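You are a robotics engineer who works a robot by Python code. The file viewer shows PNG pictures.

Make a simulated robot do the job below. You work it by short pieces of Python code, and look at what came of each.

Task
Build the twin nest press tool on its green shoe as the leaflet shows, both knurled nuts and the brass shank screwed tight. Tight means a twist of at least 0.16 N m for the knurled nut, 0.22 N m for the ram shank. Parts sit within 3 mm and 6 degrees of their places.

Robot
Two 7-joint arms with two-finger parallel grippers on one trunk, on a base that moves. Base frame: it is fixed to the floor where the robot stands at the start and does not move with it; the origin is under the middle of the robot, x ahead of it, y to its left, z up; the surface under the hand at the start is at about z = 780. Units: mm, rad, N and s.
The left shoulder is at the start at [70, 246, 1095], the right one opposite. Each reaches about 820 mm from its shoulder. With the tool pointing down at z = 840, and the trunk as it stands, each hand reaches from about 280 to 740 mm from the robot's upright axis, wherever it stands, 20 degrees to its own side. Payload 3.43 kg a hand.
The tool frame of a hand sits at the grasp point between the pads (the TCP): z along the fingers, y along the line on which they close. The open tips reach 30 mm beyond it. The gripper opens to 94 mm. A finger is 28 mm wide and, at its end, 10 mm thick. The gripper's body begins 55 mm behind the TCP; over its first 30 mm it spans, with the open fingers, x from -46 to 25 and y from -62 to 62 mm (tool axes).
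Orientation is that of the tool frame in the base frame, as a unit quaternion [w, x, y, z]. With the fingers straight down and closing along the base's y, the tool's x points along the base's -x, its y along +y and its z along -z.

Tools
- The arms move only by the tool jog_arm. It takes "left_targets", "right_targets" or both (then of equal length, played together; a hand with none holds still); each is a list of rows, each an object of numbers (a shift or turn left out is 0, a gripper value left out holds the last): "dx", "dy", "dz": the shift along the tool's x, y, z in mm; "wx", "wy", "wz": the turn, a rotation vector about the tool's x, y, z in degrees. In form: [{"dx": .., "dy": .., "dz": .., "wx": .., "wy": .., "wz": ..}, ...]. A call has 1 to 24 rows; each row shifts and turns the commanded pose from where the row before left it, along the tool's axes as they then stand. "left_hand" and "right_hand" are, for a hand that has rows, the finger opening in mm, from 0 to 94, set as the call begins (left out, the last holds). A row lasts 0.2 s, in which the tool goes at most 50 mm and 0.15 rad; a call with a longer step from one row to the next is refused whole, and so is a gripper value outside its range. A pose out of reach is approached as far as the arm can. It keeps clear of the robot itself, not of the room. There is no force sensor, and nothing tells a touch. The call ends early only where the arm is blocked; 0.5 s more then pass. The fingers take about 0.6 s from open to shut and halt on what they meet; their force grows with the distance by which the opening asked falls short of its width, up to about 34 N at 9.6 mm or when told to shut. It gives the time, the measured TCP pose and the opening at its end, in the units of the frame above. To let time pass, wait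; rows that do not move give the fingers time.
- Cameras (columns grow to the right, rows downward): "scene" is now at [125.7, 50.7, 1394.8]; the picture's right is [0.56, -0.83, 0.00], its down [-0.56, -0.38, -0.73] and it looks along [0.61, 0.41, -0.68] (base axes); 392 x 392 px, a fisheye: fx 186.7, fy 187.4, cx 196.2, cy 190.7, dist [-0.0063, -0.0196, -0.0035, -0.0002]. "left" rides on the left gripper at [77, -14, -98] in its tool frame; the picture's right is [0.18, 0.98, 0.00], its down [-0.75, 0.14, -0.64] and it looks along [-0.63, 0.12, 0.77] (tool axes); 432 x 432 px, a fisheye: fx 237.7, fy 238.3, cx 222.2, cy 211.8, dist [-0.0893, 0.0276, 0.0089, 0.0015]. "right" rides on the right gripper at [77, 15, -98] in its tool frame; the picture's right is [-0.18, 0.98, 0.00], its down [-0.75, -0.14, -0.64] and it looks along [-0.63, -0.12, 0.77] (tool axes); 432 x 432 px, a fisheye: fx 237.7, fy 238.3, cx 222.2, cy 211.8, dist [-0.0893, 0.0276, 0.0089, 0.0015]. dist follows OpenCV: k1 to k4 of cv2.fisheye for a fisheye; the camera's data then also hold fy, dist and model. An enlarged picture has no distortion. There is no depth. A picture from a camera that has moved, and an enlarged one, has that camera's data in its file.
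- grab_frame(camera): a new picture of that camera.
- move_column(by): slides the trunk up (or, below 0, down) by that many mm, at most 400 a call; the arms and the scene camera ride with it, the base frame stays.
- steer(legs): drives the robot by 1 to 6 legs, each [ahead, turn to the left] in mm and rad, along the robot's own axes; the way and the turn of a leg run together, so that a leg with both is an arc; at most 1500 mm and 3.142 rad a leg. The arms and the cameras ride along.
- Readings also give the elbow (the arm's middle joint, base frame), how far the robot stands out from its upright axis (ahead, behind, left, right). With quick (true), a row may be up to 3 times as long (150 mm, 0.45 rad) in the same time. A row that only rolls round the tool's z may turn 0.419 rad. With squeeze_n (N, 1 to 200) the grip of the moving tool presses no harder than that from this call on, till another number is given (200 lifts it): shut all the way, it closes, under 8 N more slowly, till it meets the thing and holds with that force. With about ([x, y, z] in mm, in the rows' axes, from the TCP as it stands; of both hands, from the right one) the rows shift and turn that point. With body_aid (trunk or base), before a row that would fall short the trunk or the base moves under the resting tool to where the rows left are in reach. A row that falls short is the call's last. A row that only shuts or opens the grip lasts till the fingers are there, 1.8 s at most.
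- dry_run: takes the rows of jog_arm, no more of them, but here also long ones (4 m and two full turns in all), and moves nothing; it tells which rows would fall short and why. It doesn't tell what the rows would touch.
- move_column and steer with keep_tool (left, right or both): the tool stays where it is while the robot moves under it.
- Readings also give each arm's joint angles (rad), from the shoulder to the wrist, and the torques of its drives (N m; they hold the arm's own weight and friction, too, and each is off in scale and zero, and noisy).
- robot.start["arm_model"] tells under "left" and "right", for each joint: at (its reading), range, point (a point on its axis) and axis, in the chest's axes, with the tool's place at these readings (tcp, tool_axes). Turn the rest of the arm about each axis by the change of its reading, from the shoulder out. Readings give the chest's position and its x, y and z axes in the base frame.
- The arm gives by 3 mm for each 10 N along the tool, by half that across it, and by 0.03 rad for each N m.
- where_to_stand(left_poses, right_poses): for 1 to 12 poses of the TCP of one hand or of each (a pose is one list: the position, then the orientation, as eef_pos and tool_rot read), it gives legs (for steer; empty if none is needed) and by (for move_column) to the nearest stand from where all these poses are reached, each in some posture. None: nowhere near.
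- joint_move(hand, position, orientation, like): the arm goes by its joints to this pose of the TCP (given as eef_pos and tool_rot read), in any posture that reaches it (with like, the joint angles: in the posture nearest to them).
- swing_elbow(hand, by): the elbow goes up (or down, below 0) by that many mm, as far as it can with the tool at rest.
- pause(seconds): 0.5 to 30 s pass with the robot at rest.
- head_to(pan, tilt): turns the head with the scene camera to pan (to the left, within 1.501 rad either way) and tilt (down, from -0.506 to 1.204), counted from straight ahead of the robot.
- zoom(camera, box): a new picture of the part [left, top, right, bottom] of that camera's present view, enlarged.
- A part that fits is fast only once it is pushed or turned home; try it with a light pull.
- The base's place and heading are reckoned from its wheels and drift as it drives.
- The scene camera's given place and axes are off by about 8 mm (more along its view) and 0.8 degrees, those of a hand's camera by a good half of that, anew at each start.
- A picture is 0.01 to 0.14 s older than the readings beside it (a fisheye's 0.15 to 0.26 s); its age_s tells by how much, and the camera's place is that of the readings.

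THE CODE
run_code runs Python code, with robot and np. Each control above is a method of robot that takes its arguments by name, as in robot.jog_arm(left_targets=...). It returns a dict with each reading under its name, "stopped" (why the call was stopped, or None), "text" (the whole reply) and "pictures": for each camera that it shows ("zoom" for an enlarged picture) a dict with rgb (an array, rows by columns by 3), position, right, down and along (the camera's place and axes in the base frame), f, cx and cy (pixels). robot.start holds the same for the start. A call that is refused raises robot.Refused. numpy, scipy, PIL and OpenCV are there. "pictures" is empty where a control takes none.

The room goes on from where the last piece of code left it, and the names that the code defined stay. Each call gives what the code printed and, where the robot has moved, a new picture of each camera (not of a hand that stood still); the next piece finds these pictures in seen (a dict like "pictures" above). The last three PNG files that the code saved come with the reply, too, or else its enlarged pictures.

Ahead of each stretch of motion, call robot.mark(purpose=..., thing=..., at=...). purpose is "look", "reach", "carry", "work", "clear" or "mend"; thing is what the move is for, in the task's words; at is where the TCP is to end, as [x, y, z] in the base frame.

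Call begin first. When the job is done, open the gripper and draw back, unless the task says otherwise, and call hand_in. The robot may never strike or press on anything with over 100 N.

Request:
begin()

```text
The code runs in /workdir/runs/start0.
t: 0.0
left_eef_pos: [397.4, 453.6, 1055.7]
left_tool_rot: [0.0, -0.001, 1.0, 0.001]
left_width: 94.0
left_joint angles: [2.845, -0.119, -0.717, 1.885, 0.684, -1.325, -0.445]
left_joint torques: [9.6, -4.48, -2.58, -6.33, -0.1, 0.01, -0.01]
left_elbow: [176.8, 232.2, 1366.5]
right_eef_pos: [488.2, 28.4, 1117.7]
right_tool_rot: [0.0, 0.0, 1.0, 0.001]
right_width: 93.9
right_joint angles: [2.377, 0.054, 1.093, 1.236, 1.864, 1.866, -2.772]
right_joint torques: [14.83, 3.82, 5.99, -7.21, -0.01, -0.19, 0.11]
right_elbow: [280.6, -237.2, 1296.9]
trunk travel left (down, up): [-675.0, 165.0]
robot x, y, heading: [-2.2, -1.3, 0.001]
stands out: [543.0, 272.0, 516.0, 314.0]
chest position: [0.7, -0.4, 1095.2]
chest axes: [[1.0, 0.0, -0.0001], [0.0, 1.0, -0.0001], [0.0001, 0.0001, 1.0]]
head pan, tilt: [0.59, 0.745]
at 0 s; pictures: scene, right, left
```

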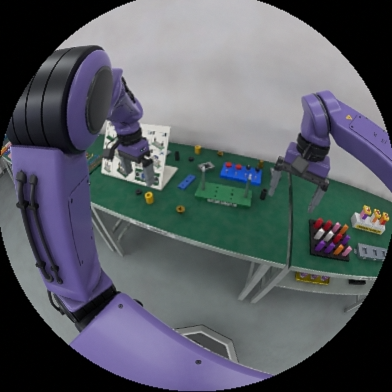

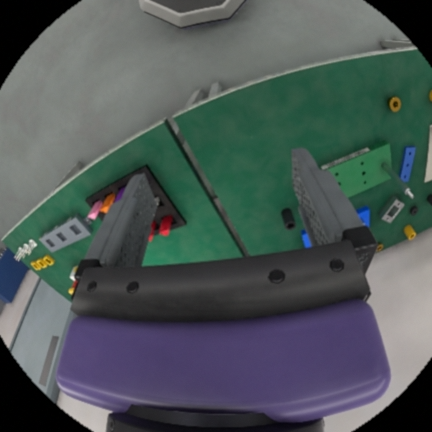

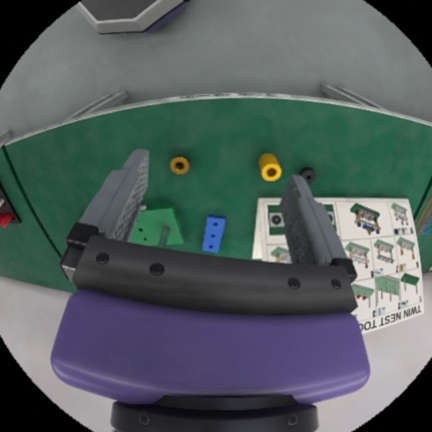

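```python
print(robot.start.keys())
print(robot.start['arm_model'])
for k,v in robot.start['pictures'].items():
    print(k,{a:b for a,b in v.items() if a!='rgb'})
r=robot.zoom(camera='scene',box=[90,110,190,210])
print(r['text'])
r=robot.zoom(camera='scene',box=[170,130,270,230])
r=robot.zoom(camera='left',box=[245,170,425,350])
```

```text
dict_keys(['stopped', 'text', 't', 'left_eef_pos', 'left_tool_rot', 'left_width', 'left_joint angles', 'left_joint torques', 'left_elbow', 'right_eef_pos', 'right_tool_rot', 'right_width', 'right_joint angles', 'right_joint torques', 'right_elbow', 'trunk travel left (down, up)', 'robot x, y, heading', 'stands out', 'chest position', 'chest axes', 'head pan, tilt', 'pictures', 'arm_model'])
{'left': {'at': [2.84524, -0.11833, -0.71646, 1.88513, 0.68452, -1.3247, -0.44454], 'range': [[-1.15192, 2.96706], [-0.40143, 2.56563], [-2.56563, 2.56563], [0.03491, 2.51327], [-2.86234, 2.86234], [-2.86234, 2.86234], [-3.00197, 3.00197]], 'point': [[69.9, 176.9, 0.1], [69.9, 246.1, 0.1], [95.0, 235.9, 82.6], [175.9, 231.2, 270.8], [257.0, 304.2, 249.9], [397.5, 453.6, 151.6], [397.5, 453.6, 96.6]], 'axis': [[0.0, -1.0, -0.0001], [-0.9564, 0.0, 0.292], [-0.2899, 0.1182, -0.9497], [-0.6021, 0.7488, 0.277], [-0.6178, -0.6567, 0.4325], [0.3719, -0.782, 0.5002], [-0.0005, -0.0002, 1.0]], 'slides': [False, False, False, False, False, False, False], 'tcp': [397.6, 453.6, -38.4], 'tool_axes': [[-1.0, 0.0004, -0.0005], [0.0004, 1.0, 0.0002], [0.0005, 0.0002, -1.0]]}, 'right': {'at': [2.37714, 0.05463, 1.09275, 1.23622, 1.86331, 1.86611, -2.77176], 'range': [[-1.15192, 2.96706], [-0.40143, 2.56563], [-2.56563, 2.56563], [0.03491, 2.51327], [-2.86234, 2.86234], [-2.86234, 2.86234], [-3.00197, 3.00197]], 'point': [[69.9, -177.2, 0.1], [69.9, -246.4, 0.0],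 [129.9, -251.2, 62.7], [280.8, -235.9, 200.3], [357.8, -158.4, 220.0], [488.0, 28.0, 212.9], [488.0, 28.1, 157.9]], 'axis': [[0.0, -1.0, -0.0001], [0.7218, 0.0001, -0.6921], [0.691, -0.0546, 0.7207], [-0.6235, 0.4593, 0.6326], [0.5722, 0.8195, -0.031], [-0.3112, 0.8087, -0.4992], [-0.0001, 0.0012, -1.0]], 'slides': [False, False, False, False, False, False, False], 'tcp': [488.0, 28.2, 22.9], 'tool_axes': [[-1.0, 0.0022, 0.0001], [0.0022, 1.0, 0.0012], [-0.0001, 0.0012, -1.0]]}}
scene {'position': array([ 125.7,   50.7, 1394.8]), 'right': array([ 0.5559, -0.8313,  0.    ]), 'down': array([-0.5638, -0.377 , -0.7349]), 'along': array([ 0.6109,  0.4085, -0.6782]), 'f': 186.7, 'cx': 196.2, 'cy': 190.7, 'fy': 187.4, 'dist': array([-0.0063, -0.0196, -0.0035, -0.0002]), 'model': 'fisheye', 'age_s': 0.211}
right {'position': array([ 412.4,   43.3, 1216.2]), 'right': array([0.1854, 0.9827, 0.0037]), 'down': array([ 0.7529, -0.1445,  0.6421]), 'along': array([ 0.6315, -0.1163, -0.7666]), 'f': 237.7, 'cx': 222.2, 'cy': 211.8, 'fy': 238.3, 'dist': array([-0.0893,  0.0276,  0.0089,  0.0015]), 'model': 'fisheye', 'age_s': 0.222}
left {'position': array([ 322.2,  440. , 1153. ]), 'right': array([-0.1841,  0.9829, -0.    ]), 'down': array([0.7543, 0.1413, 0.6412]), 'along': array([ 0.6303,  0.1181, -0.7674]), 'f': 237.7, 'cx': 222.2, 'cy': 211.8, 'fy': 238.3, 'dist': array([-0.0893,  0.0276,  0.0089,  0.0015]), 'model': 'fisheye', 'age_s': 0.249}
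3.15 times; it has an f, cx and cy of its own
at 0 s; pictures: 002_zoom.png, 003_zoom.png, 004_zoom.png
```

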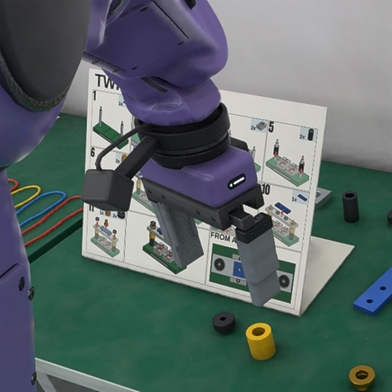

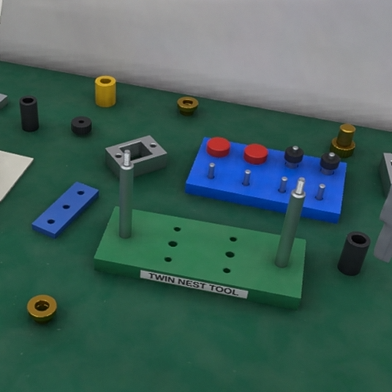

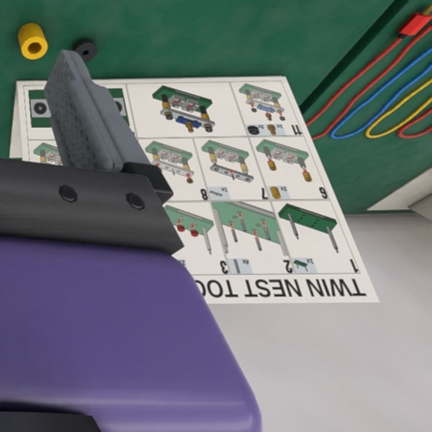

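```python
from PIL import Image
import cv2
def save(p,name,scale=1,rot=False):
    im=Image.fromarray(p['rgb'])
    if rot: im=im.rotate(180)
    if scale!=1: im=im.resize((int(im.width*scale),int(im.height*scale)),Image.LANCZOS)
    im.save(name)
def Z(cam,box,name=None,scale=2,rot=False):
    r=robot.zoom(camera=cam,box=box)
    p=r['pictures']['zoom']
    if name: save(p,name,scale,rot)
    return p
p1=Z('scene',[190,145,255,210],'a.png')
print({a:b for a,b in p1.items() if a!='rgb'})
p2=Z('scene',[225,140,290,205],'b.png')
p3=Z('scene',[150,130,215,195],'c.png')
```

```text
{'position': array([ 125.7,   50.7, 1394.8]), 'right': array([ 0.5559, -0.8313,  0.    ]), 'down': array([-0.5638, -0.377 , -0.7349]), 'along': array([ 0.6109,  0.4085, -0.6782]), 'f': 1067.4, 'cx': 36.3, 'cy': 276.3, 'age_s': 0.211}
at 0 s; pictures: a.png, b.png, c.png
```

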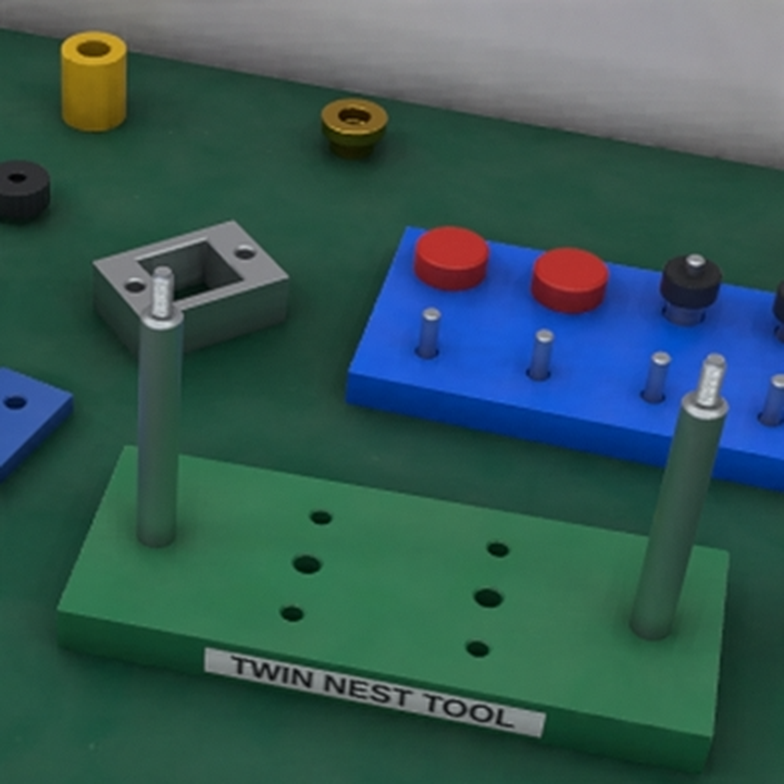

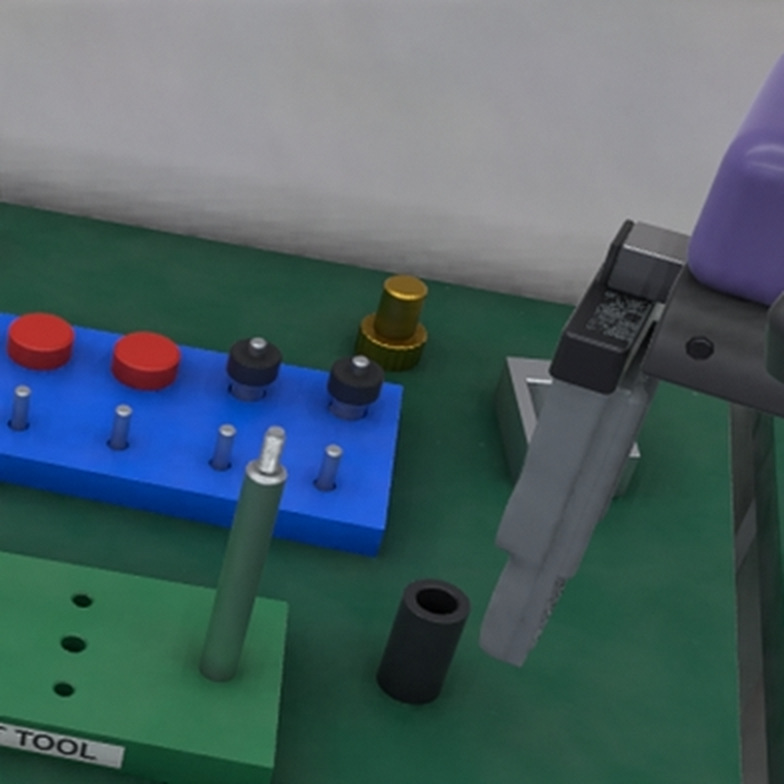

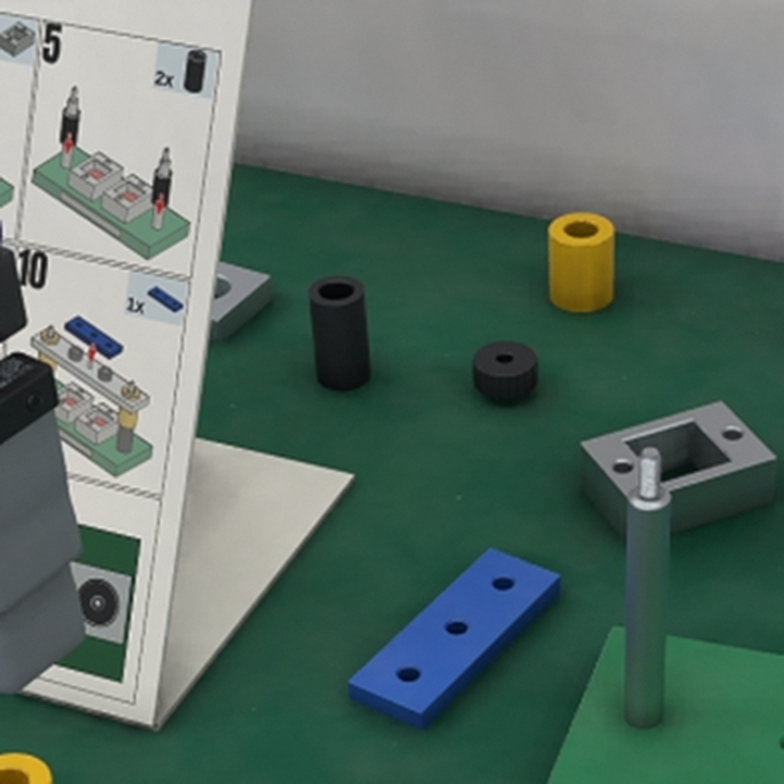

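```python
p=Z('left',[335,255,425,345],'a.png',rot=True)
p=Z('left',[335,195,425,285],'b.png',rot=True)
p=Z('left',[250,190,350,290],'c.png',rot=True)
```

```text
at 0 s; pictures: a.png, b.png, c.png
```

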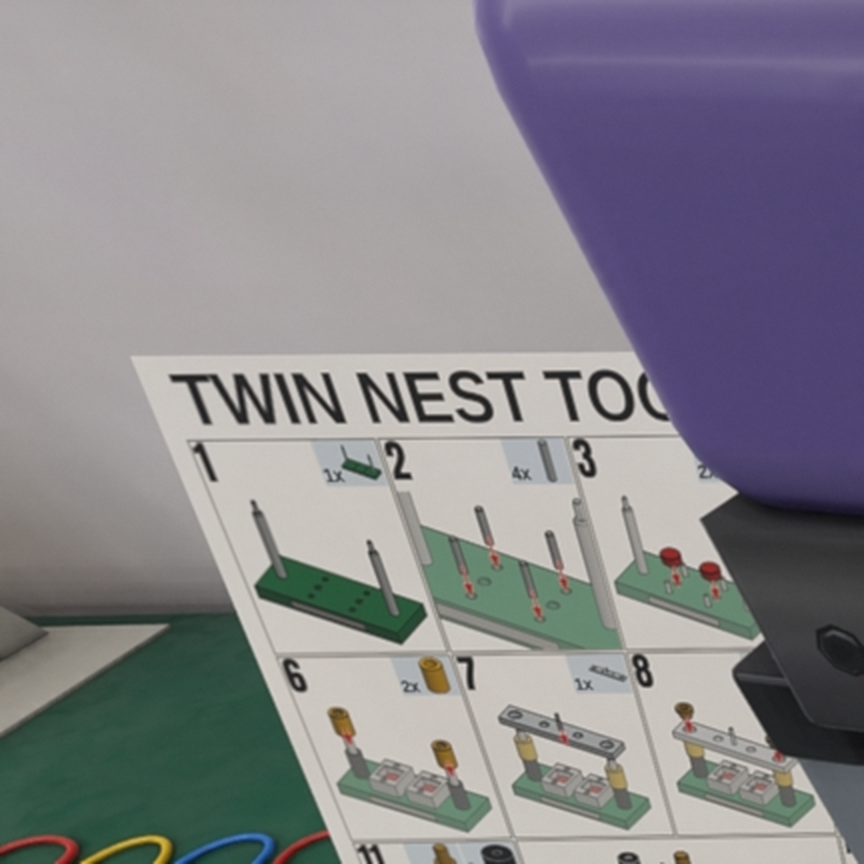

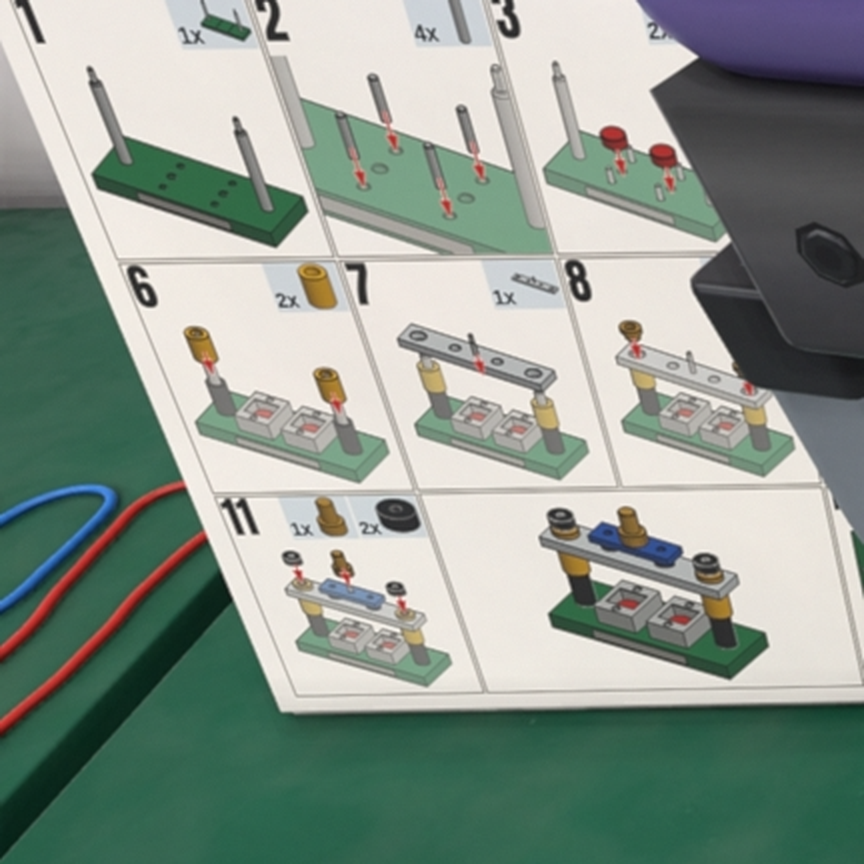

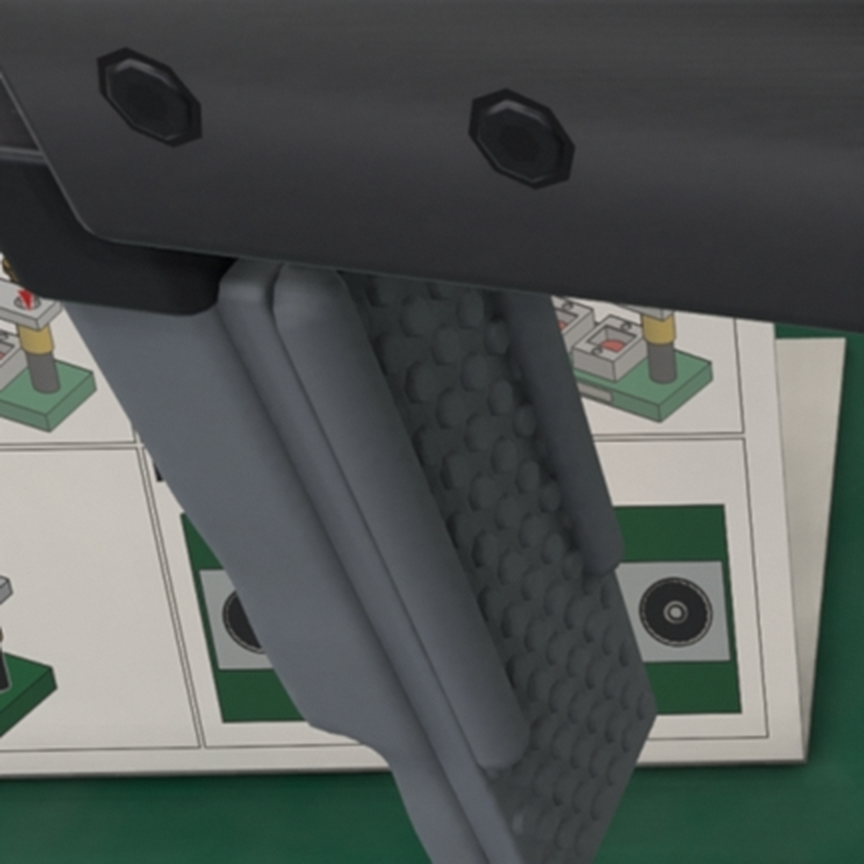

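```python
from scipy.spatial.transform import Rotation as Rot
from scipy.optimize import least_squares
np.set_printoptions(precision=2,suppress=True,linewidth=160)
def camR(p):
    R=np.array([p['right'],p['down'],p['along']],float).T
    u,s,vt=np.linalg.svd(R); return u@vt
def ray(p,u,v):
    fx=p['f']; fy=p.get('fy',fx)
    x=(u-p['cx'])/fx; y=(v-p['cy'])/fy
    if p.get('model')=='fisheye':
        rd=np.hypot(x,y); k=p['dist']; th=rd
        for i in range(20):
            f=th*(1+k[0]*th**2+k[1]*th**4+k[2]*th**6+k[3]*th**8)-rd
            df=1+3*k[0]*th**2+5*k[1]*th**4+7*k[2]*th**6+9*k[3]*th**8
            th-=f/df
        d=np.array([np.sin(th)*x/max(rd,1e-9),np.sin(th)*y/max(rd,1e-9),np.cos(th)])
    else:
        d=np.array([x,y,1.]); d/=np.linalg.norm(d)
    return camR(p)@d
def onz(p,u,v,z):
    d=ray(p,u,v); o=np.array(p['position'],float)
    return o+d*(z-o[2])/d[2]
def proj(p,P):
    c=camR(p).T@(np.array(P,float)-p['position'])
    fx=p['f']; fy=p.get('fy',fx)
    if p.get('model')=='fisheye':
        r=np.hypot(c[0],c[1]); th=np.arctan2(r,c[2]); k=p['dist']
        rd=th*(1+k[0]*th**2+k[1]*th**4+k[2]*th**6+k[3]*th**8)
        return np.array([p['cx']+fx*rd*c[0]/max(r,1e-9),p['cy']+fy*rd*c[1]/max(r,1e-9)])
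    return np.array([p['cx']+fx*c[0]/c[2],p['cy']+fy*c[1]/c[2]])
def tri(obs):
    A=np.zeros((3,3));b=np.zeros(3)
    for p,u,v in obs:
        d=ray(p,u,v);M=np.eye(3)-np.outer(d,d);A+=M;b+=M@p['position']
    X=np.linalg.solve(A,b)
    return X,[np.linalg.norm(np.cross(ray(p,u,v),X-p['position'])) for p,u,v in obs]
S0=robot.start['pictures']['scene'];L0=robot.start['pictures']['left'];R0=robot.start['pictures']['right']
for n,(u,v) in dict(shoeFL=(60,645),shoeFR=(708,775),yellow=(94,120),bush=(352,148),nut=(17,205),nest=(190,320),trayFL=(348,403)).items():
    print(n,onz(p1,u/2,v/2,780))
for n,(u,v) in dict(trayFR=(378,553),shank=(392,352),sleeve=(410,685),nest2=(570,470)).items():
    print(n,onz(p2,u/2,v/2,780))
for n,(u,v) in dict(sleeve=(343,375),strap=(455,638),leafFR=(158,728),leafBR=(353,478),plate=(245,315)).items():
    print(n,onz(p3,u/2,v/2,780))
for n,(u,v) in dict(bush=(180,166),yellow=(268,161),nut=(308,174),edge=(240,97),edge2=(60,120),edge3=(400,112)).items():
    print(n,onz(L0,u,v,780))
for n,(u,v) in dict(bush=(181,210),yellow=(149,202),nut=(140,193),e1=(100,207),e2=(200,244),e3=(290,268)).items():
    print(n,onz(S0,u,v,780))
pa=Z('right',[310,120,432,242],'a.png',rot=True)
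pb=Z('right',[260,170,350,260],'b.png',rot=True)
pc=Z('scene',[120,170,200,250],'c.png')
```

```text
shoeFL [630.7  394.54 780.  ]
shoeFR [710.23 149.92 780.  ]
yellow [974.46 604.26 780.  ]
bush [1027.48  474.11  780.  ]
nut [883.22 591.74 780.  ]
nest [848.17 465.81 780.  ]
trayFL [834.09 372.15 780.  ]
trayFR [893.85 165.76 780.  ]
shank [1063.83  216.8   780.  ]
sleeve [812.87 122.72 780.  ]
nest2 [1012.32  105.47  780.  ]
sleeve [844.92 667.41 780.  ]
strap [705.62 495.08 780.  ]
leafFR [587.15 565.41 780.  ]
leafBR [776.09 607.36 780.  ]
plate [861.6  747.38 780.  ]
bush [536.83 402.62 780.  ]
yellow [497.33 556.18 780.  ]
nut [505.59 641.82 780.  ]
edge [392.67 481.69 780.  ]
edge2 [458.74 145.07 780.  ]
edge3 [309.89 797.41 780.  ]
bush [538.88 407.29 780.  ]
yellow [492.95 560.82 780.  ]
nut [511.14 642.69 780.  ]
e1 [322.45 745.34 780.  ]
e2 [440.65 243.97 780.  ]
e3 [ 520.98 -108.26  780.  ]
at 0 s; pictures: a.png, b.png, c.png
```

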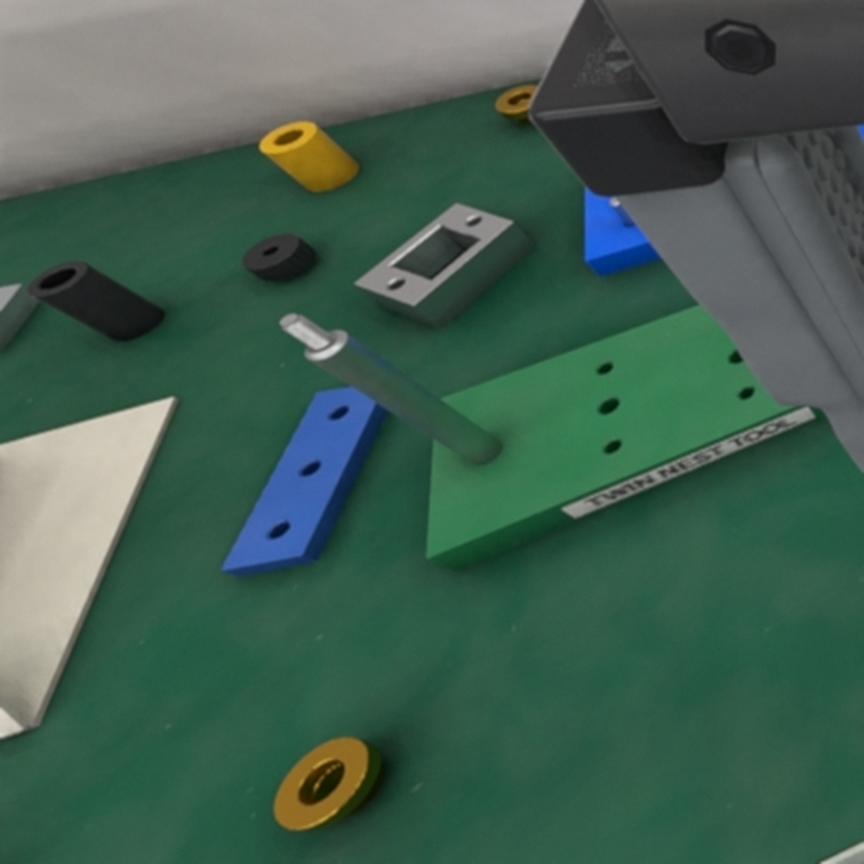

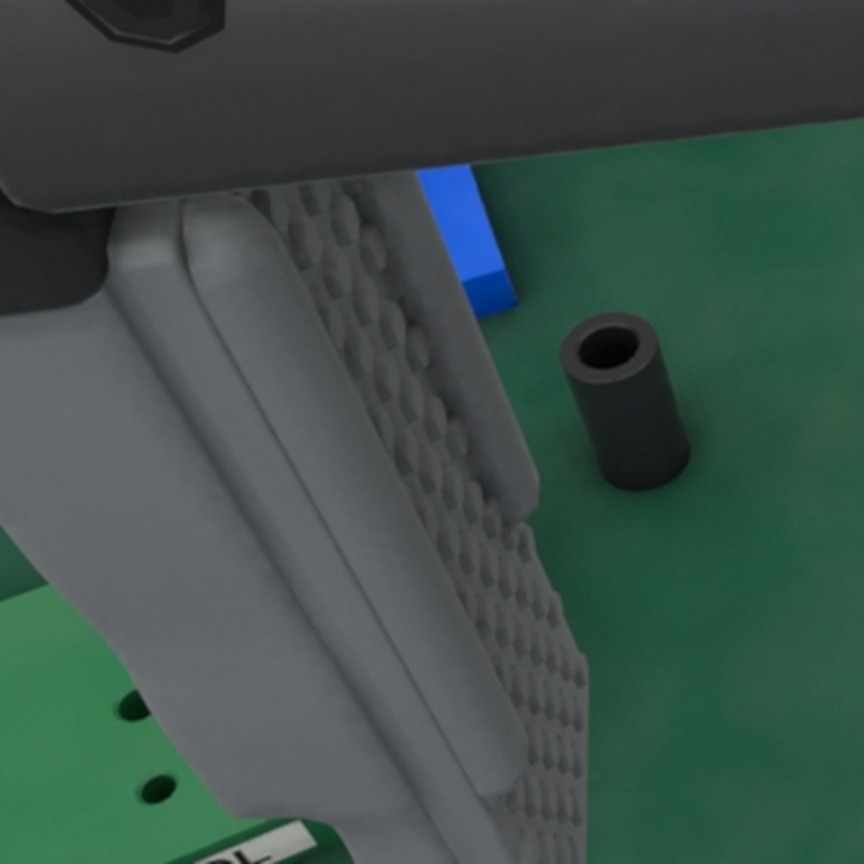

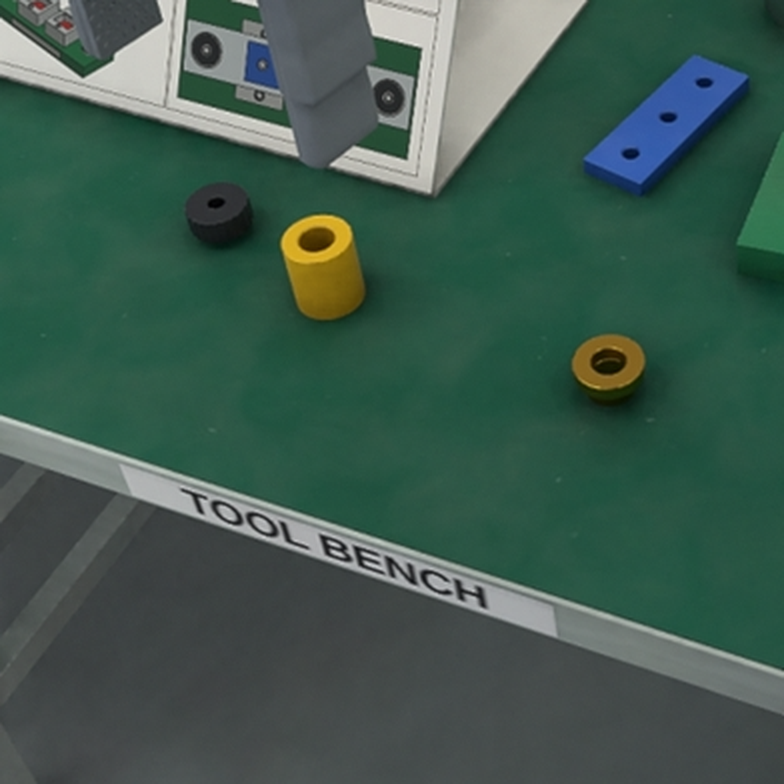

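```python
def rr(u,v): return (432-u/2-0.5+0.0,432-v/2-0.5)
def ss(u,v): return (u/2,v/2)
for n,a,b in [('hole1',(321,517),(604,368)),('hole2',(307,564),(609,406)),('hole3',(292,613),(612,447)),('posttop',(162,272),(288,320)),('yellowtop',(94,48),(288,138)),('bushtop',(354,115),(520,98)),('nuttop',(17,177),(270,251)),('nesth1',(135,286),(396,284)),('nesth2',(245,253),(474,220))]:
    print(n,tri([(p1,*ss(*a)),(pa,*rr(*b))]))
for n,a,b in [('straph1',(503,583),(339,412)),('straph2',(456,628),(310,468)),('straph3',(408,675),(279,530)),('sleevetop',(337,290),(58,278)),('leafBR',(353,476),(175,399))]:
    print(n,tri([(p3,*ss(*a)),(pa,*rr(*b))]))
print('bush',tri([(pc,*ss(608,360)),(pa,*rr(322,779))]))
for uv in [(175,328),(205,324),(232,341),(238,361)]:
    print([onz(S0,*uv,z) for z in (100,200,300)])
for uv in [(139,8),(181,27),(231,17),(245,0)]:
    print('R',[onz(R0,*uv,z) for z in (100,200,300)])
for uv in [(78,8),(100,34),(148,32),(189,5)]:
    print('L',[onz(L0,*uv,z) for z in (100,200,300)])
pd=Z('scene',[130,230,330,392],'a.png')
pe=Z('right',[110,0,290,130],'b.png',rot=True)
pf=Z('left',[20,0,220,140],'c.png',rot=True)
```

```text
hole1 (array([711.08, 322.47, 825.47]), [np.float64(0.17268203194450385), np.float64(0.17268203194461829)])
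hole2 (array([686.12, 314.74, 823.16]), [np.float64(0.13041337780421872), np.float64(0.13041337780427456)])
hole3 (array([659.47, 306.5 , 822.84]), [np.float64(0.1953338029615251), np.float64(0.19533380296153527)])
posttop (array([674.48, 378.67, 941.82]), [np.float64(1.9023696394161407), np.float64(1.9023696394162437)])
yellowtop (array([953.89, 591.8 , 834.53]), [np.float64(2.4693360231593586), np.float64(2.4693360231592076)])
bushtop (array([992.05, 458.63, 819.98]), [np.float64(2.7723463881473793), np.float64(2.772346388147295)])
nuttop (array([860.85, 575.66, 812.75]), [np.float64(1.5608193249845308), np.float64(1.5608193249845288)])
nesth1 (array([804.81, 470.62, 822.22]), [np.float64(1.3276621247914735), np.float64(1.3276621247916007)])
nesth2 (array([852.24, 440.52, 824.45]), [np.float64(1.489972406727938), np.float64(1.4899724067277802)])
straph1 (array([726.17, 482.77, 802.53]), [np.float64(0.49781112540993755), np.float64(0.497811125409692)])
straph2 (array([691.84, 483.73, 800.47]), [np.float64(0.14196482342674738), np.float64(0.14196482342700845)])
straph3 (array([656.86, 483.64, 799.06]), [np.float64(0.01552750130885382), np.float64(0.015527501309098026)])
sleevetop (array([832.1 , 656.21, 838.91]), [np.float64(1.3920000672841246), np.float64(1.392000067284116)])
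leafBR (array([762.93, 596.13, 792.28]), [np.float64(1.065519073951264), np.float64(1.065519073950884)])
bush (array([527.23, 399.8 , 805.46]), [np.float64(1.0192674177625827), np.float64(1.0192674177624805)])
[array([138.68, 223.29, 100.  ]), array([137.68, 209.96, 200.  ]), array([136.68, 196.63, 300.  ])]
[array([273.12,  80.96, 100.  ]), array([261.73,  78.63, 200.  ]), array([250.34,  76.29, 300.  ])]
[array([ 253.95, -136.73,  100.  ]), array([ 244.04, -122.26,  200.  ]), array([ 234.14, -107.78,  300.  ])]
[array([ 139.87, -253.45,  100.  ]), array([ 138.77, -229.96,  200.  ]), array([ 137.68, -206.47,  300.  ])]
R [array([  74.8 , -274.08,  100.  ]), array([ 105.04, -245.64,  200.  ]), array([ 135.29, -217.21,  300.  ])]
R [array([ 243.63, -107.62,  100.  ]), array([258.75, -94.1 , 200.  ]), array([273.87, -80.58, 300.  ])]
R [array([242.49, 118.99, 100.  ]), array([257.71, 112.21, 200.  ]), array([272.93, 105.43, 300.  ])]
R [array([161.65, 196.69, 100.  ]), array([184.12, 182.95, 200.  ]), array([206.58, 169.21, 300.  ])]
L [array([ 103.3 , -280.92,  100.  ]), array([ 124.09, -212.46,  200.  ]), array([ 144.88, -143.99,  300.  ])]
L [array([ 253.25, -140.13,  100.  ]), array([259.8 , -85.04, 200.  ]), array([266.35, -29.94, 300.  ])]
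L [array([255.07, 101.81, 100.  ]), array([261.44, 133.93, 200.  ]), array([267.82, 166.05, 300.  ])]
L [array([113.08, 260.3 , 100.  ]), array([132.94, 277.36, 200.  ]), array([152.8 , 294.43, 300.  ])]
at 0 s; pictures: a.png, b.png, c.png
```

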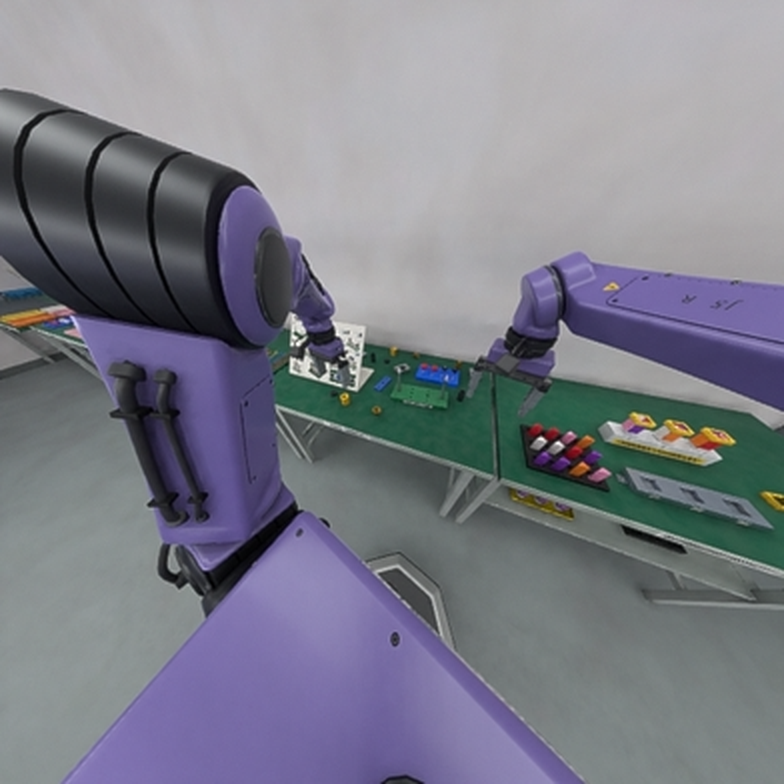

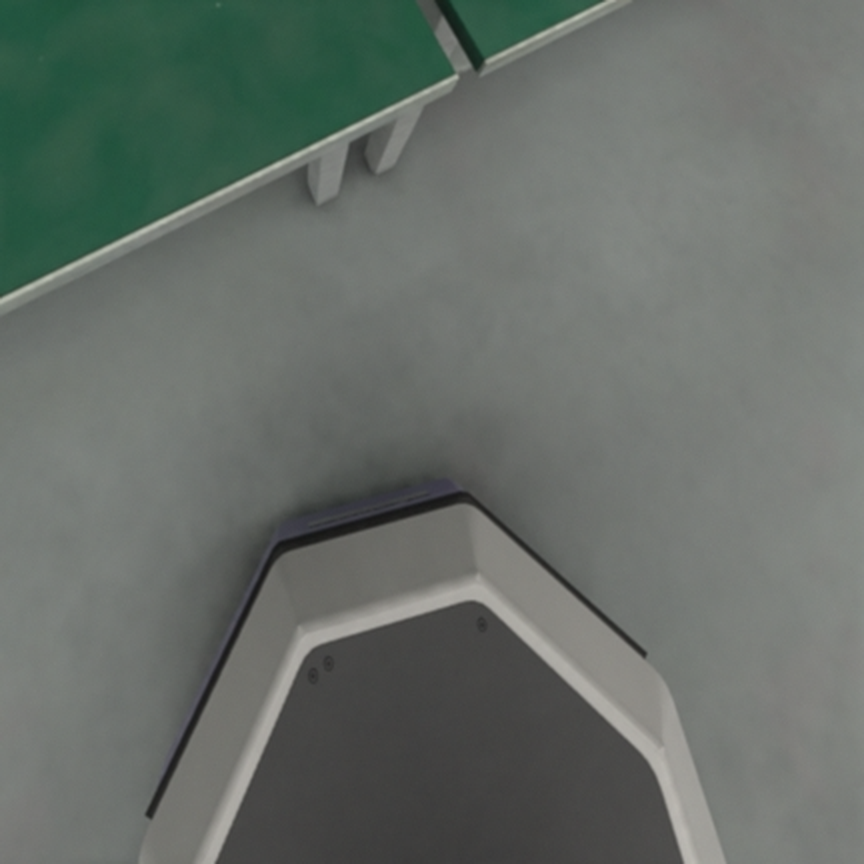

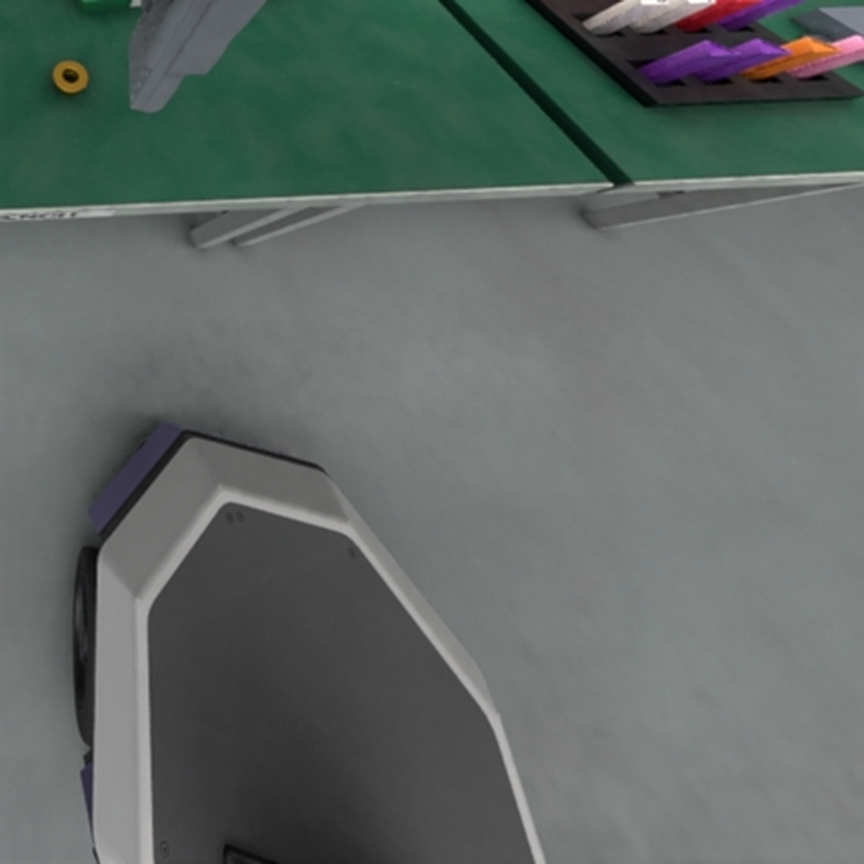

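```python
def Rdown(yaw):  # yaw (deg) of hand about base z, 0 = closing along y, camera on robot side
    return Rot.from_euler('z',yaw,degrees=True).as_matrix()@np.diag([-1.,1,-1])
def q_of(R):
    x,y,z,w=Rot.from_matrix(R).as_quat(); return [w,x,y,z]
def R_of(q): return Rot.from_quat([q[1],q[2],q[3],q[0]]).as_matrix()
def pose(p,yaw): return [float(a) for a in list(p)+q_of(Rdown(yaw))]
tests={
 'farL':dict(left_poses=[pose([1000,462,820],13),pose([960,596,830],13)]),
 'farR':dict(right_poses=[pose([1050,212,830],13),pose([1000,105,820],13)]),
 'all':dict(left_poses=[pose([1000,462,820],13),pose([960,596,830],13),pose([680,380,1000],13),pose([850,800,820],13)],right_poses=[pose([1050,212,830],13),pose([1000,105,820],13),pose([740,180,1000],13)]),
 'tray':dict(left_poses=[pose([860,350,850],13),pose([690,310,850],13)],right_poses=[pose([900,200,850],13),pose([700,240,850],13)]),
}
for k,v in tests.items():
    r=robot.where_to_stand(**v); print(k,r['text'])
```

```text
farL legs: [[0.0, 0.541], [437.3, 0.0], [0.0, -0.803]]
by: 0.0
farR legs: [[0.0, 0.588], [540.8, 0.0], [0.0, -0.326]]
by: 0.0
all legs: None
by: None
tray legs: [[0.0, 0.541], [437.3, 0.0], [0.0, -0.541]]
by: 0.0
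at 0 s; pictures: scene
```

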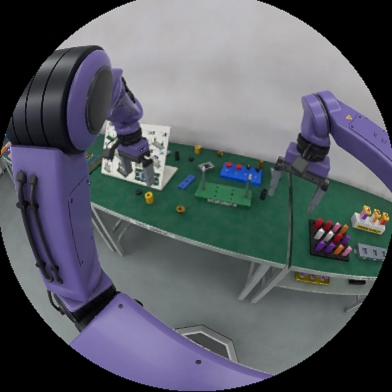

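```python
import time
print('col foot',[onz(pf,*rr(226,846),z) for z in (200,250,300)],[onz(pf,*rr(300,862),z) for z in (200,250,300)])
print('plate corners', tri([(pf,*rr(228,502)),(pe,*rr(307,648))]),tri([(pf,*rr(343,538)),(pe,*rr(474,598))]))
for uv in [(195,246),(238,245),(598,226)]: print('leg L',onz(pf,*rr(*uv),0))
for uv in [(320,205),(376,174)]: print('leg R',onz(pe,*rr(*uv),0))
for uv in [(239,298),(252,302),(133,241),(113,248)]: print('leg S',onz(S0,*uv,0))
print('table corner',tri([(pf,*rr(612,183)),(pe,*rr(458,74))]))
for uv in [(0,207),(300,198),(612,183)]: print('edge',onz(pf,*rr(*uv),785))
for uv in [(0,416),(400,540),(784,678)]: print('edge',onz(pc,*ss(*uv),785))
pl=Z('scene',[90,110,190,210],'a.png')
pl2=Z('left',[245,170,425,350],'b.png',rot=True)
```

```text
col foot [array([-60.75, 107.09, 200.  ]), array([-40.66, 124.56, 250.  ]), array([-20.57, 142.02, 300.  ])] [array([-54.5 ,  28.53, 200.  ]), array([-34.74,  50.12, 250.  ]), array([-14.97,  71.71, 300.  ])]
plate corners (array([204.81,  84.31, 256.64]), [np.float64(1.3287774768670249), np.float64(1.3287774768670055)]) (array([198.71, -76.57, 233.61]), [np.float64(2.3756093361520163), np.float64(2.3756093361520247)])
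leg L [573.82  -9.63   0.  ]
leg L [ 595.4  -113.43    0.  ]
leg L [  805.38 -1011.21     0.  ]
leg R [571.76  -5.04   0.  ]
leg R [ 596.6  -101.43    0.  ]
leg S [586.05 -23.65   0.  ]
leg S [ 603.13 -128.51    0.  ]
leg S [514.4  993.84   0.  ]
leg S [ 339.52 1091.52    0.  ]
table corner (array([522.94, -74.69, 773.72]), [np.float64(0.7783714551856299), np.float64(0.7783714551857438)])
edge [401.66 451.03 785.  ]
edge [454.51 205.92 785.  ]
edge [516.18 -59.38 785.  ]
edge [352.04 628.65 785.  ]
edge [404.49 422.77 785.  ]
edge [441.27 244.38 785.  ]
at 0 s; pictures: a.png, b.png
```

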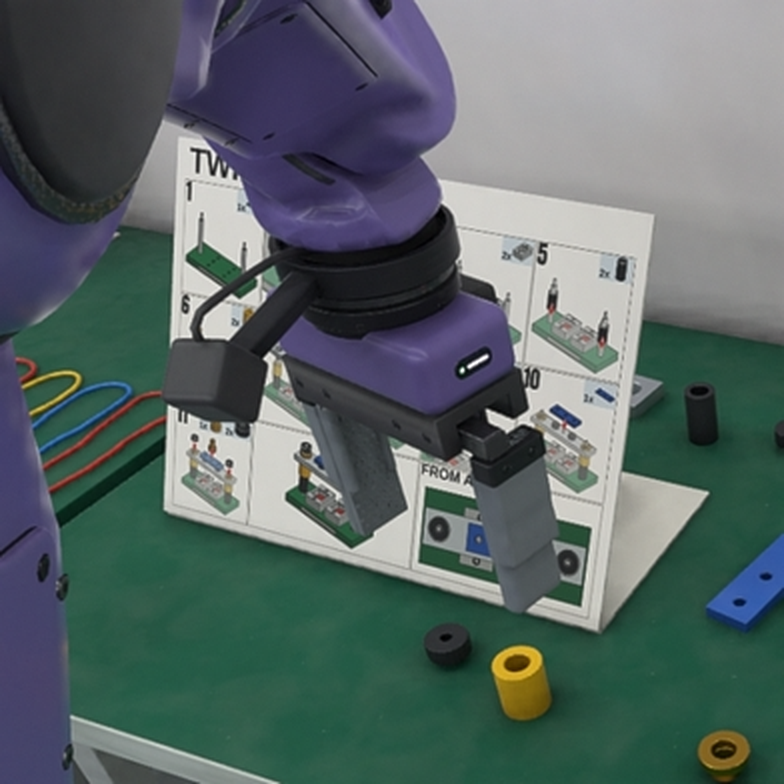

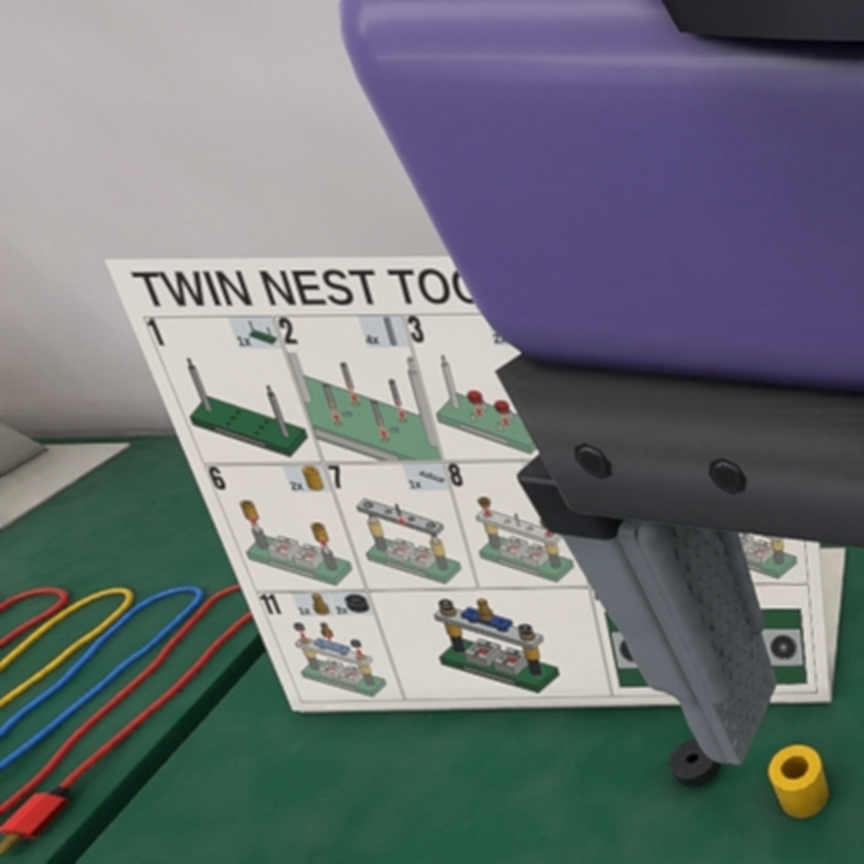

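```python
print('leaf TL',tri([(pl,*ss(178,137)),(pl2,*rr(106,260))]))
print('leaf BL',tri([(pl,*ss(164,512)),(pl2,*rr(292,711))]))
print('leaf BR',tri([(pl,*ss(600,632)),(pl2,*rr(831,702))]))
for z in (1000,1020,1040): print(onz(pl,*ss(654,215),z),onz(pl,*ss(178,137),z))
AM=robot.start['arm_model']
def fk(side,q,full=False):
    m=AM[side];R=np.eye(3);t=np.zeros(3);pts=[]
    for i in range(7):
        a=np.array(m['axis'][i]);a=a/np.linalg.norm(a);p=np.array(m['point'][i])
        pts.append(R@p+t)
        Ri=Rot.from_rotvec(a*(q[i]-m['at'][i])).as_matrix()
        t=R@(p-Ri@p)+t;R=R@Ri
    P=R@np.array(m['tcp'])+t;RR=R@np.array(m['tool_axes']).T
    return (P,RR,pts) if full else (P,RR)
print(fk('left',robot.start['left_joint angles']))
TH=np.radians(12.8)
def uv(x,y): return np.array([x*np.cos(TH)+y*np.sin(TH),-x*np.sin(TH)+y*np.cos(TH)])
parts=dict(shoeL=(672,375),shoeR=(735,190),tray=(890,280),shank=(1055,214),nest2=(1003,105),sleeveR=(805,122),bushF=(1010,465),yellowF=(965,598),nutF=(872,584),nest1=(838,461),sleeveL=(840,663),plate=(850,820),strap=(700,490),bushN=(533,403),yellowN=(493,557),nutN=(506,640),leafR=(585,563),legR=(573,-8),edge=(454,206),edge2=(402,451),corner=(518,-65))
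for k,v in parts.items(): print(k,uv(*v))
```

```text
leaf TL (array([ 675.89, 1072.55, 1025.48]), [np.float64(5.42789985018108), np.float64(5.427899850181018)])
leaf BL (array([501.61, 999.74, 764.57]), [np.float64(4.470617457184122), np.float64(4.470617457184267)])
leaf BR (array([577.32, 557.73, 788.7 ]), [np.float64(2.1312750784937884), np.float64(2.131275078493773)])
[ 819.92  678.59 1000.  ] [ 710.69 1149.19 1000.  ]
[ 784.75  646.78 1020.  ] [ 681.05 1093.54 1020.  ]
[ 749.58  614.97 1040.  ] [ 651.42 1037.9  1040.  ]
(array([397.46, 453.79, -38.25]), array([[-1.,  0., -0.],
       [ 0.,  1.,  0.],
       [ 0.,  0., -1.]]))
shoeL [738.38 216.8 ]
shoeR [758.83  22.44]
tray [929.92  75.86]
shank [1076.19  -25.05]
nest2 [1001.34 -119.82]
sleeveR [812.02 -59.38]
bushF [1087.92  229.68]
yellowF [1073.51  369.35]
nutF [979.71 376.3 ]
nest1 [919.31 263.89]
sleeveL [966.01 460.42]
plate [1010.55  611.31]
strap [791.16 322.74]
bushN [609.04 274.9 ]
yellowN [604.15 433.93]
nutN [635.22 511.99]
leafR [695.19 419.4 ]
legR [ 556.99 -134.75]
edge [488.36 100.3 ]
edge2 [491.93 350.73]
corner [ 490.73 -178.15]
at 0 s; pictures: none, as the robot has not moved
```

```python
ST=dict(robot.start)
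def meas(side): return np.array(ST[side+'_eef_pos'],float),R_of(ST[side+'_tool_rot'])
def mkrow(P0,R0,P1,R1):
    d=R0.T@(np.array(P1,float)-P0); w=np.degrees(Rot.from_matrix(R0.T@R1).as_rotvec())
    return dict(dx=float(d[0]),dy=float(d[1]),dz=float(d[2]),wx=float(w[0]),wy=float(w[1]),wz=float(w[2]))
def Rt(yaw,tilt=0): # tilt>0: fingers point outward (away from the camera side)
    return Rot.from_euler('z',yaw,degrees=True).as_matrix()@Rot.from_euler('y',-tilt,degrees=True).as_matrix()@np.diag([-1.,1,-1])
def dry(side,poses):
    P,R=meas(side);rows=[]
    for P1,R1 in poses:
        rows.append(mkrow(P,R,P1,R1));P,R=np.array(P1,float),R1
    return robot.dry_run(**{side+'_targets':rows})
u0,v0=410,170
def rel(n,z): 
    a=uv(*parts[n]); return [a[0]-u0,a[1]-v0,z]
for side,n,z,yaw in [('left','bushF',815,0),('left','yellowF',825,0),('left','plate',810,0),('left','shoeL',1000,0),('left','shoeL',850,0),('left','shoeR',1000,0),('left','bushN',815,0),('left','yellowN',825,0),('left','nutN',815,0)]:
    P=rel(n,z)
    r=dry(side,[([P[0],P[1],1080],Rt(yaw)),(P,Rt(yaw))]); print(side,n,np.array(P),r['text'])
```

```text
left bushF [677.92  59.68 815.  ] left hand would fall short: row 1, 2 (row 1: the arm is stretched; short by 43.0 mm and 0.0 rad; no clear posture reaches the last pose from here; it does with the base 100.0 mm ahead and 0.0 to the left; it does with the tool turned by [0.0, -0.524, 0.0] rad about the base axes; with body_aid the robot looks for a place from which the rows are in reach)
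left yellowF [663.51 199.35 825.  ] every row is in reach
left plate [600.55 441.31 810.  ] every row is in reach
left shoeL [ 328.38   46.8  1000.  ] left hand would fall short: row 1, 2 (row 1: the arm would meet the robot's body; short by 330.0 mm and 0.0 rad; another posture of the arm reaches the last pose; with body_aid the robot looks for a place from which the rows are in reach)
left shoeL [328.38  46.8  850.  ] left hand would fall short: row 1, 2 (row 1: the arm would meet the robot's body; short by 330.0 mm and 0.0 rad; another posture of the arm reaches the last pose; with body_aid the robot looks for a place from which the rows are in reach)
left shoeR [ 348.83 -147.56 1000.  ] left hand would fall short: row 1, 2 (row 1: the arm would meet the robot's body; short by 511.0 mm and 0.0 rad; another posture of the arm reaches the last pose; with body_aid the robot looks for a place from which the rows are in reach)
left bushN [199.04 104.9  815.  ] left hand would fall short: row 1, 2 (row 1: the arm would meet the robot's body; short by 332.0 mm and 0.0 rad; the last pose is in reach with the trunk moved by 100.0 mm; with body_aid the robot looks for a place from which the rows are in reach)
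left yellowN [194.15 263.93 825.  ] left hand would fall short: row 1, 2 (row 1: the arm would meet the robot's body; short by 211.0 mm and 0.0 rad; the last pose is in reach with the trunk moved by 150.0 mm; with body_aid the robot looks for a place from which the rows are in reach)
left nutN [225.22 341.99 815.  ] left hand would fall short: row 1, 2 (row 1: the arm would meet the robot's body; short by 136.0 mm and 0.0 rad; the last pose is in reach with the trunk moved by 100.0 mm; with body_aid the robot looks for a place from which the rows are in reach)
at 0 s; pictures: scene
```

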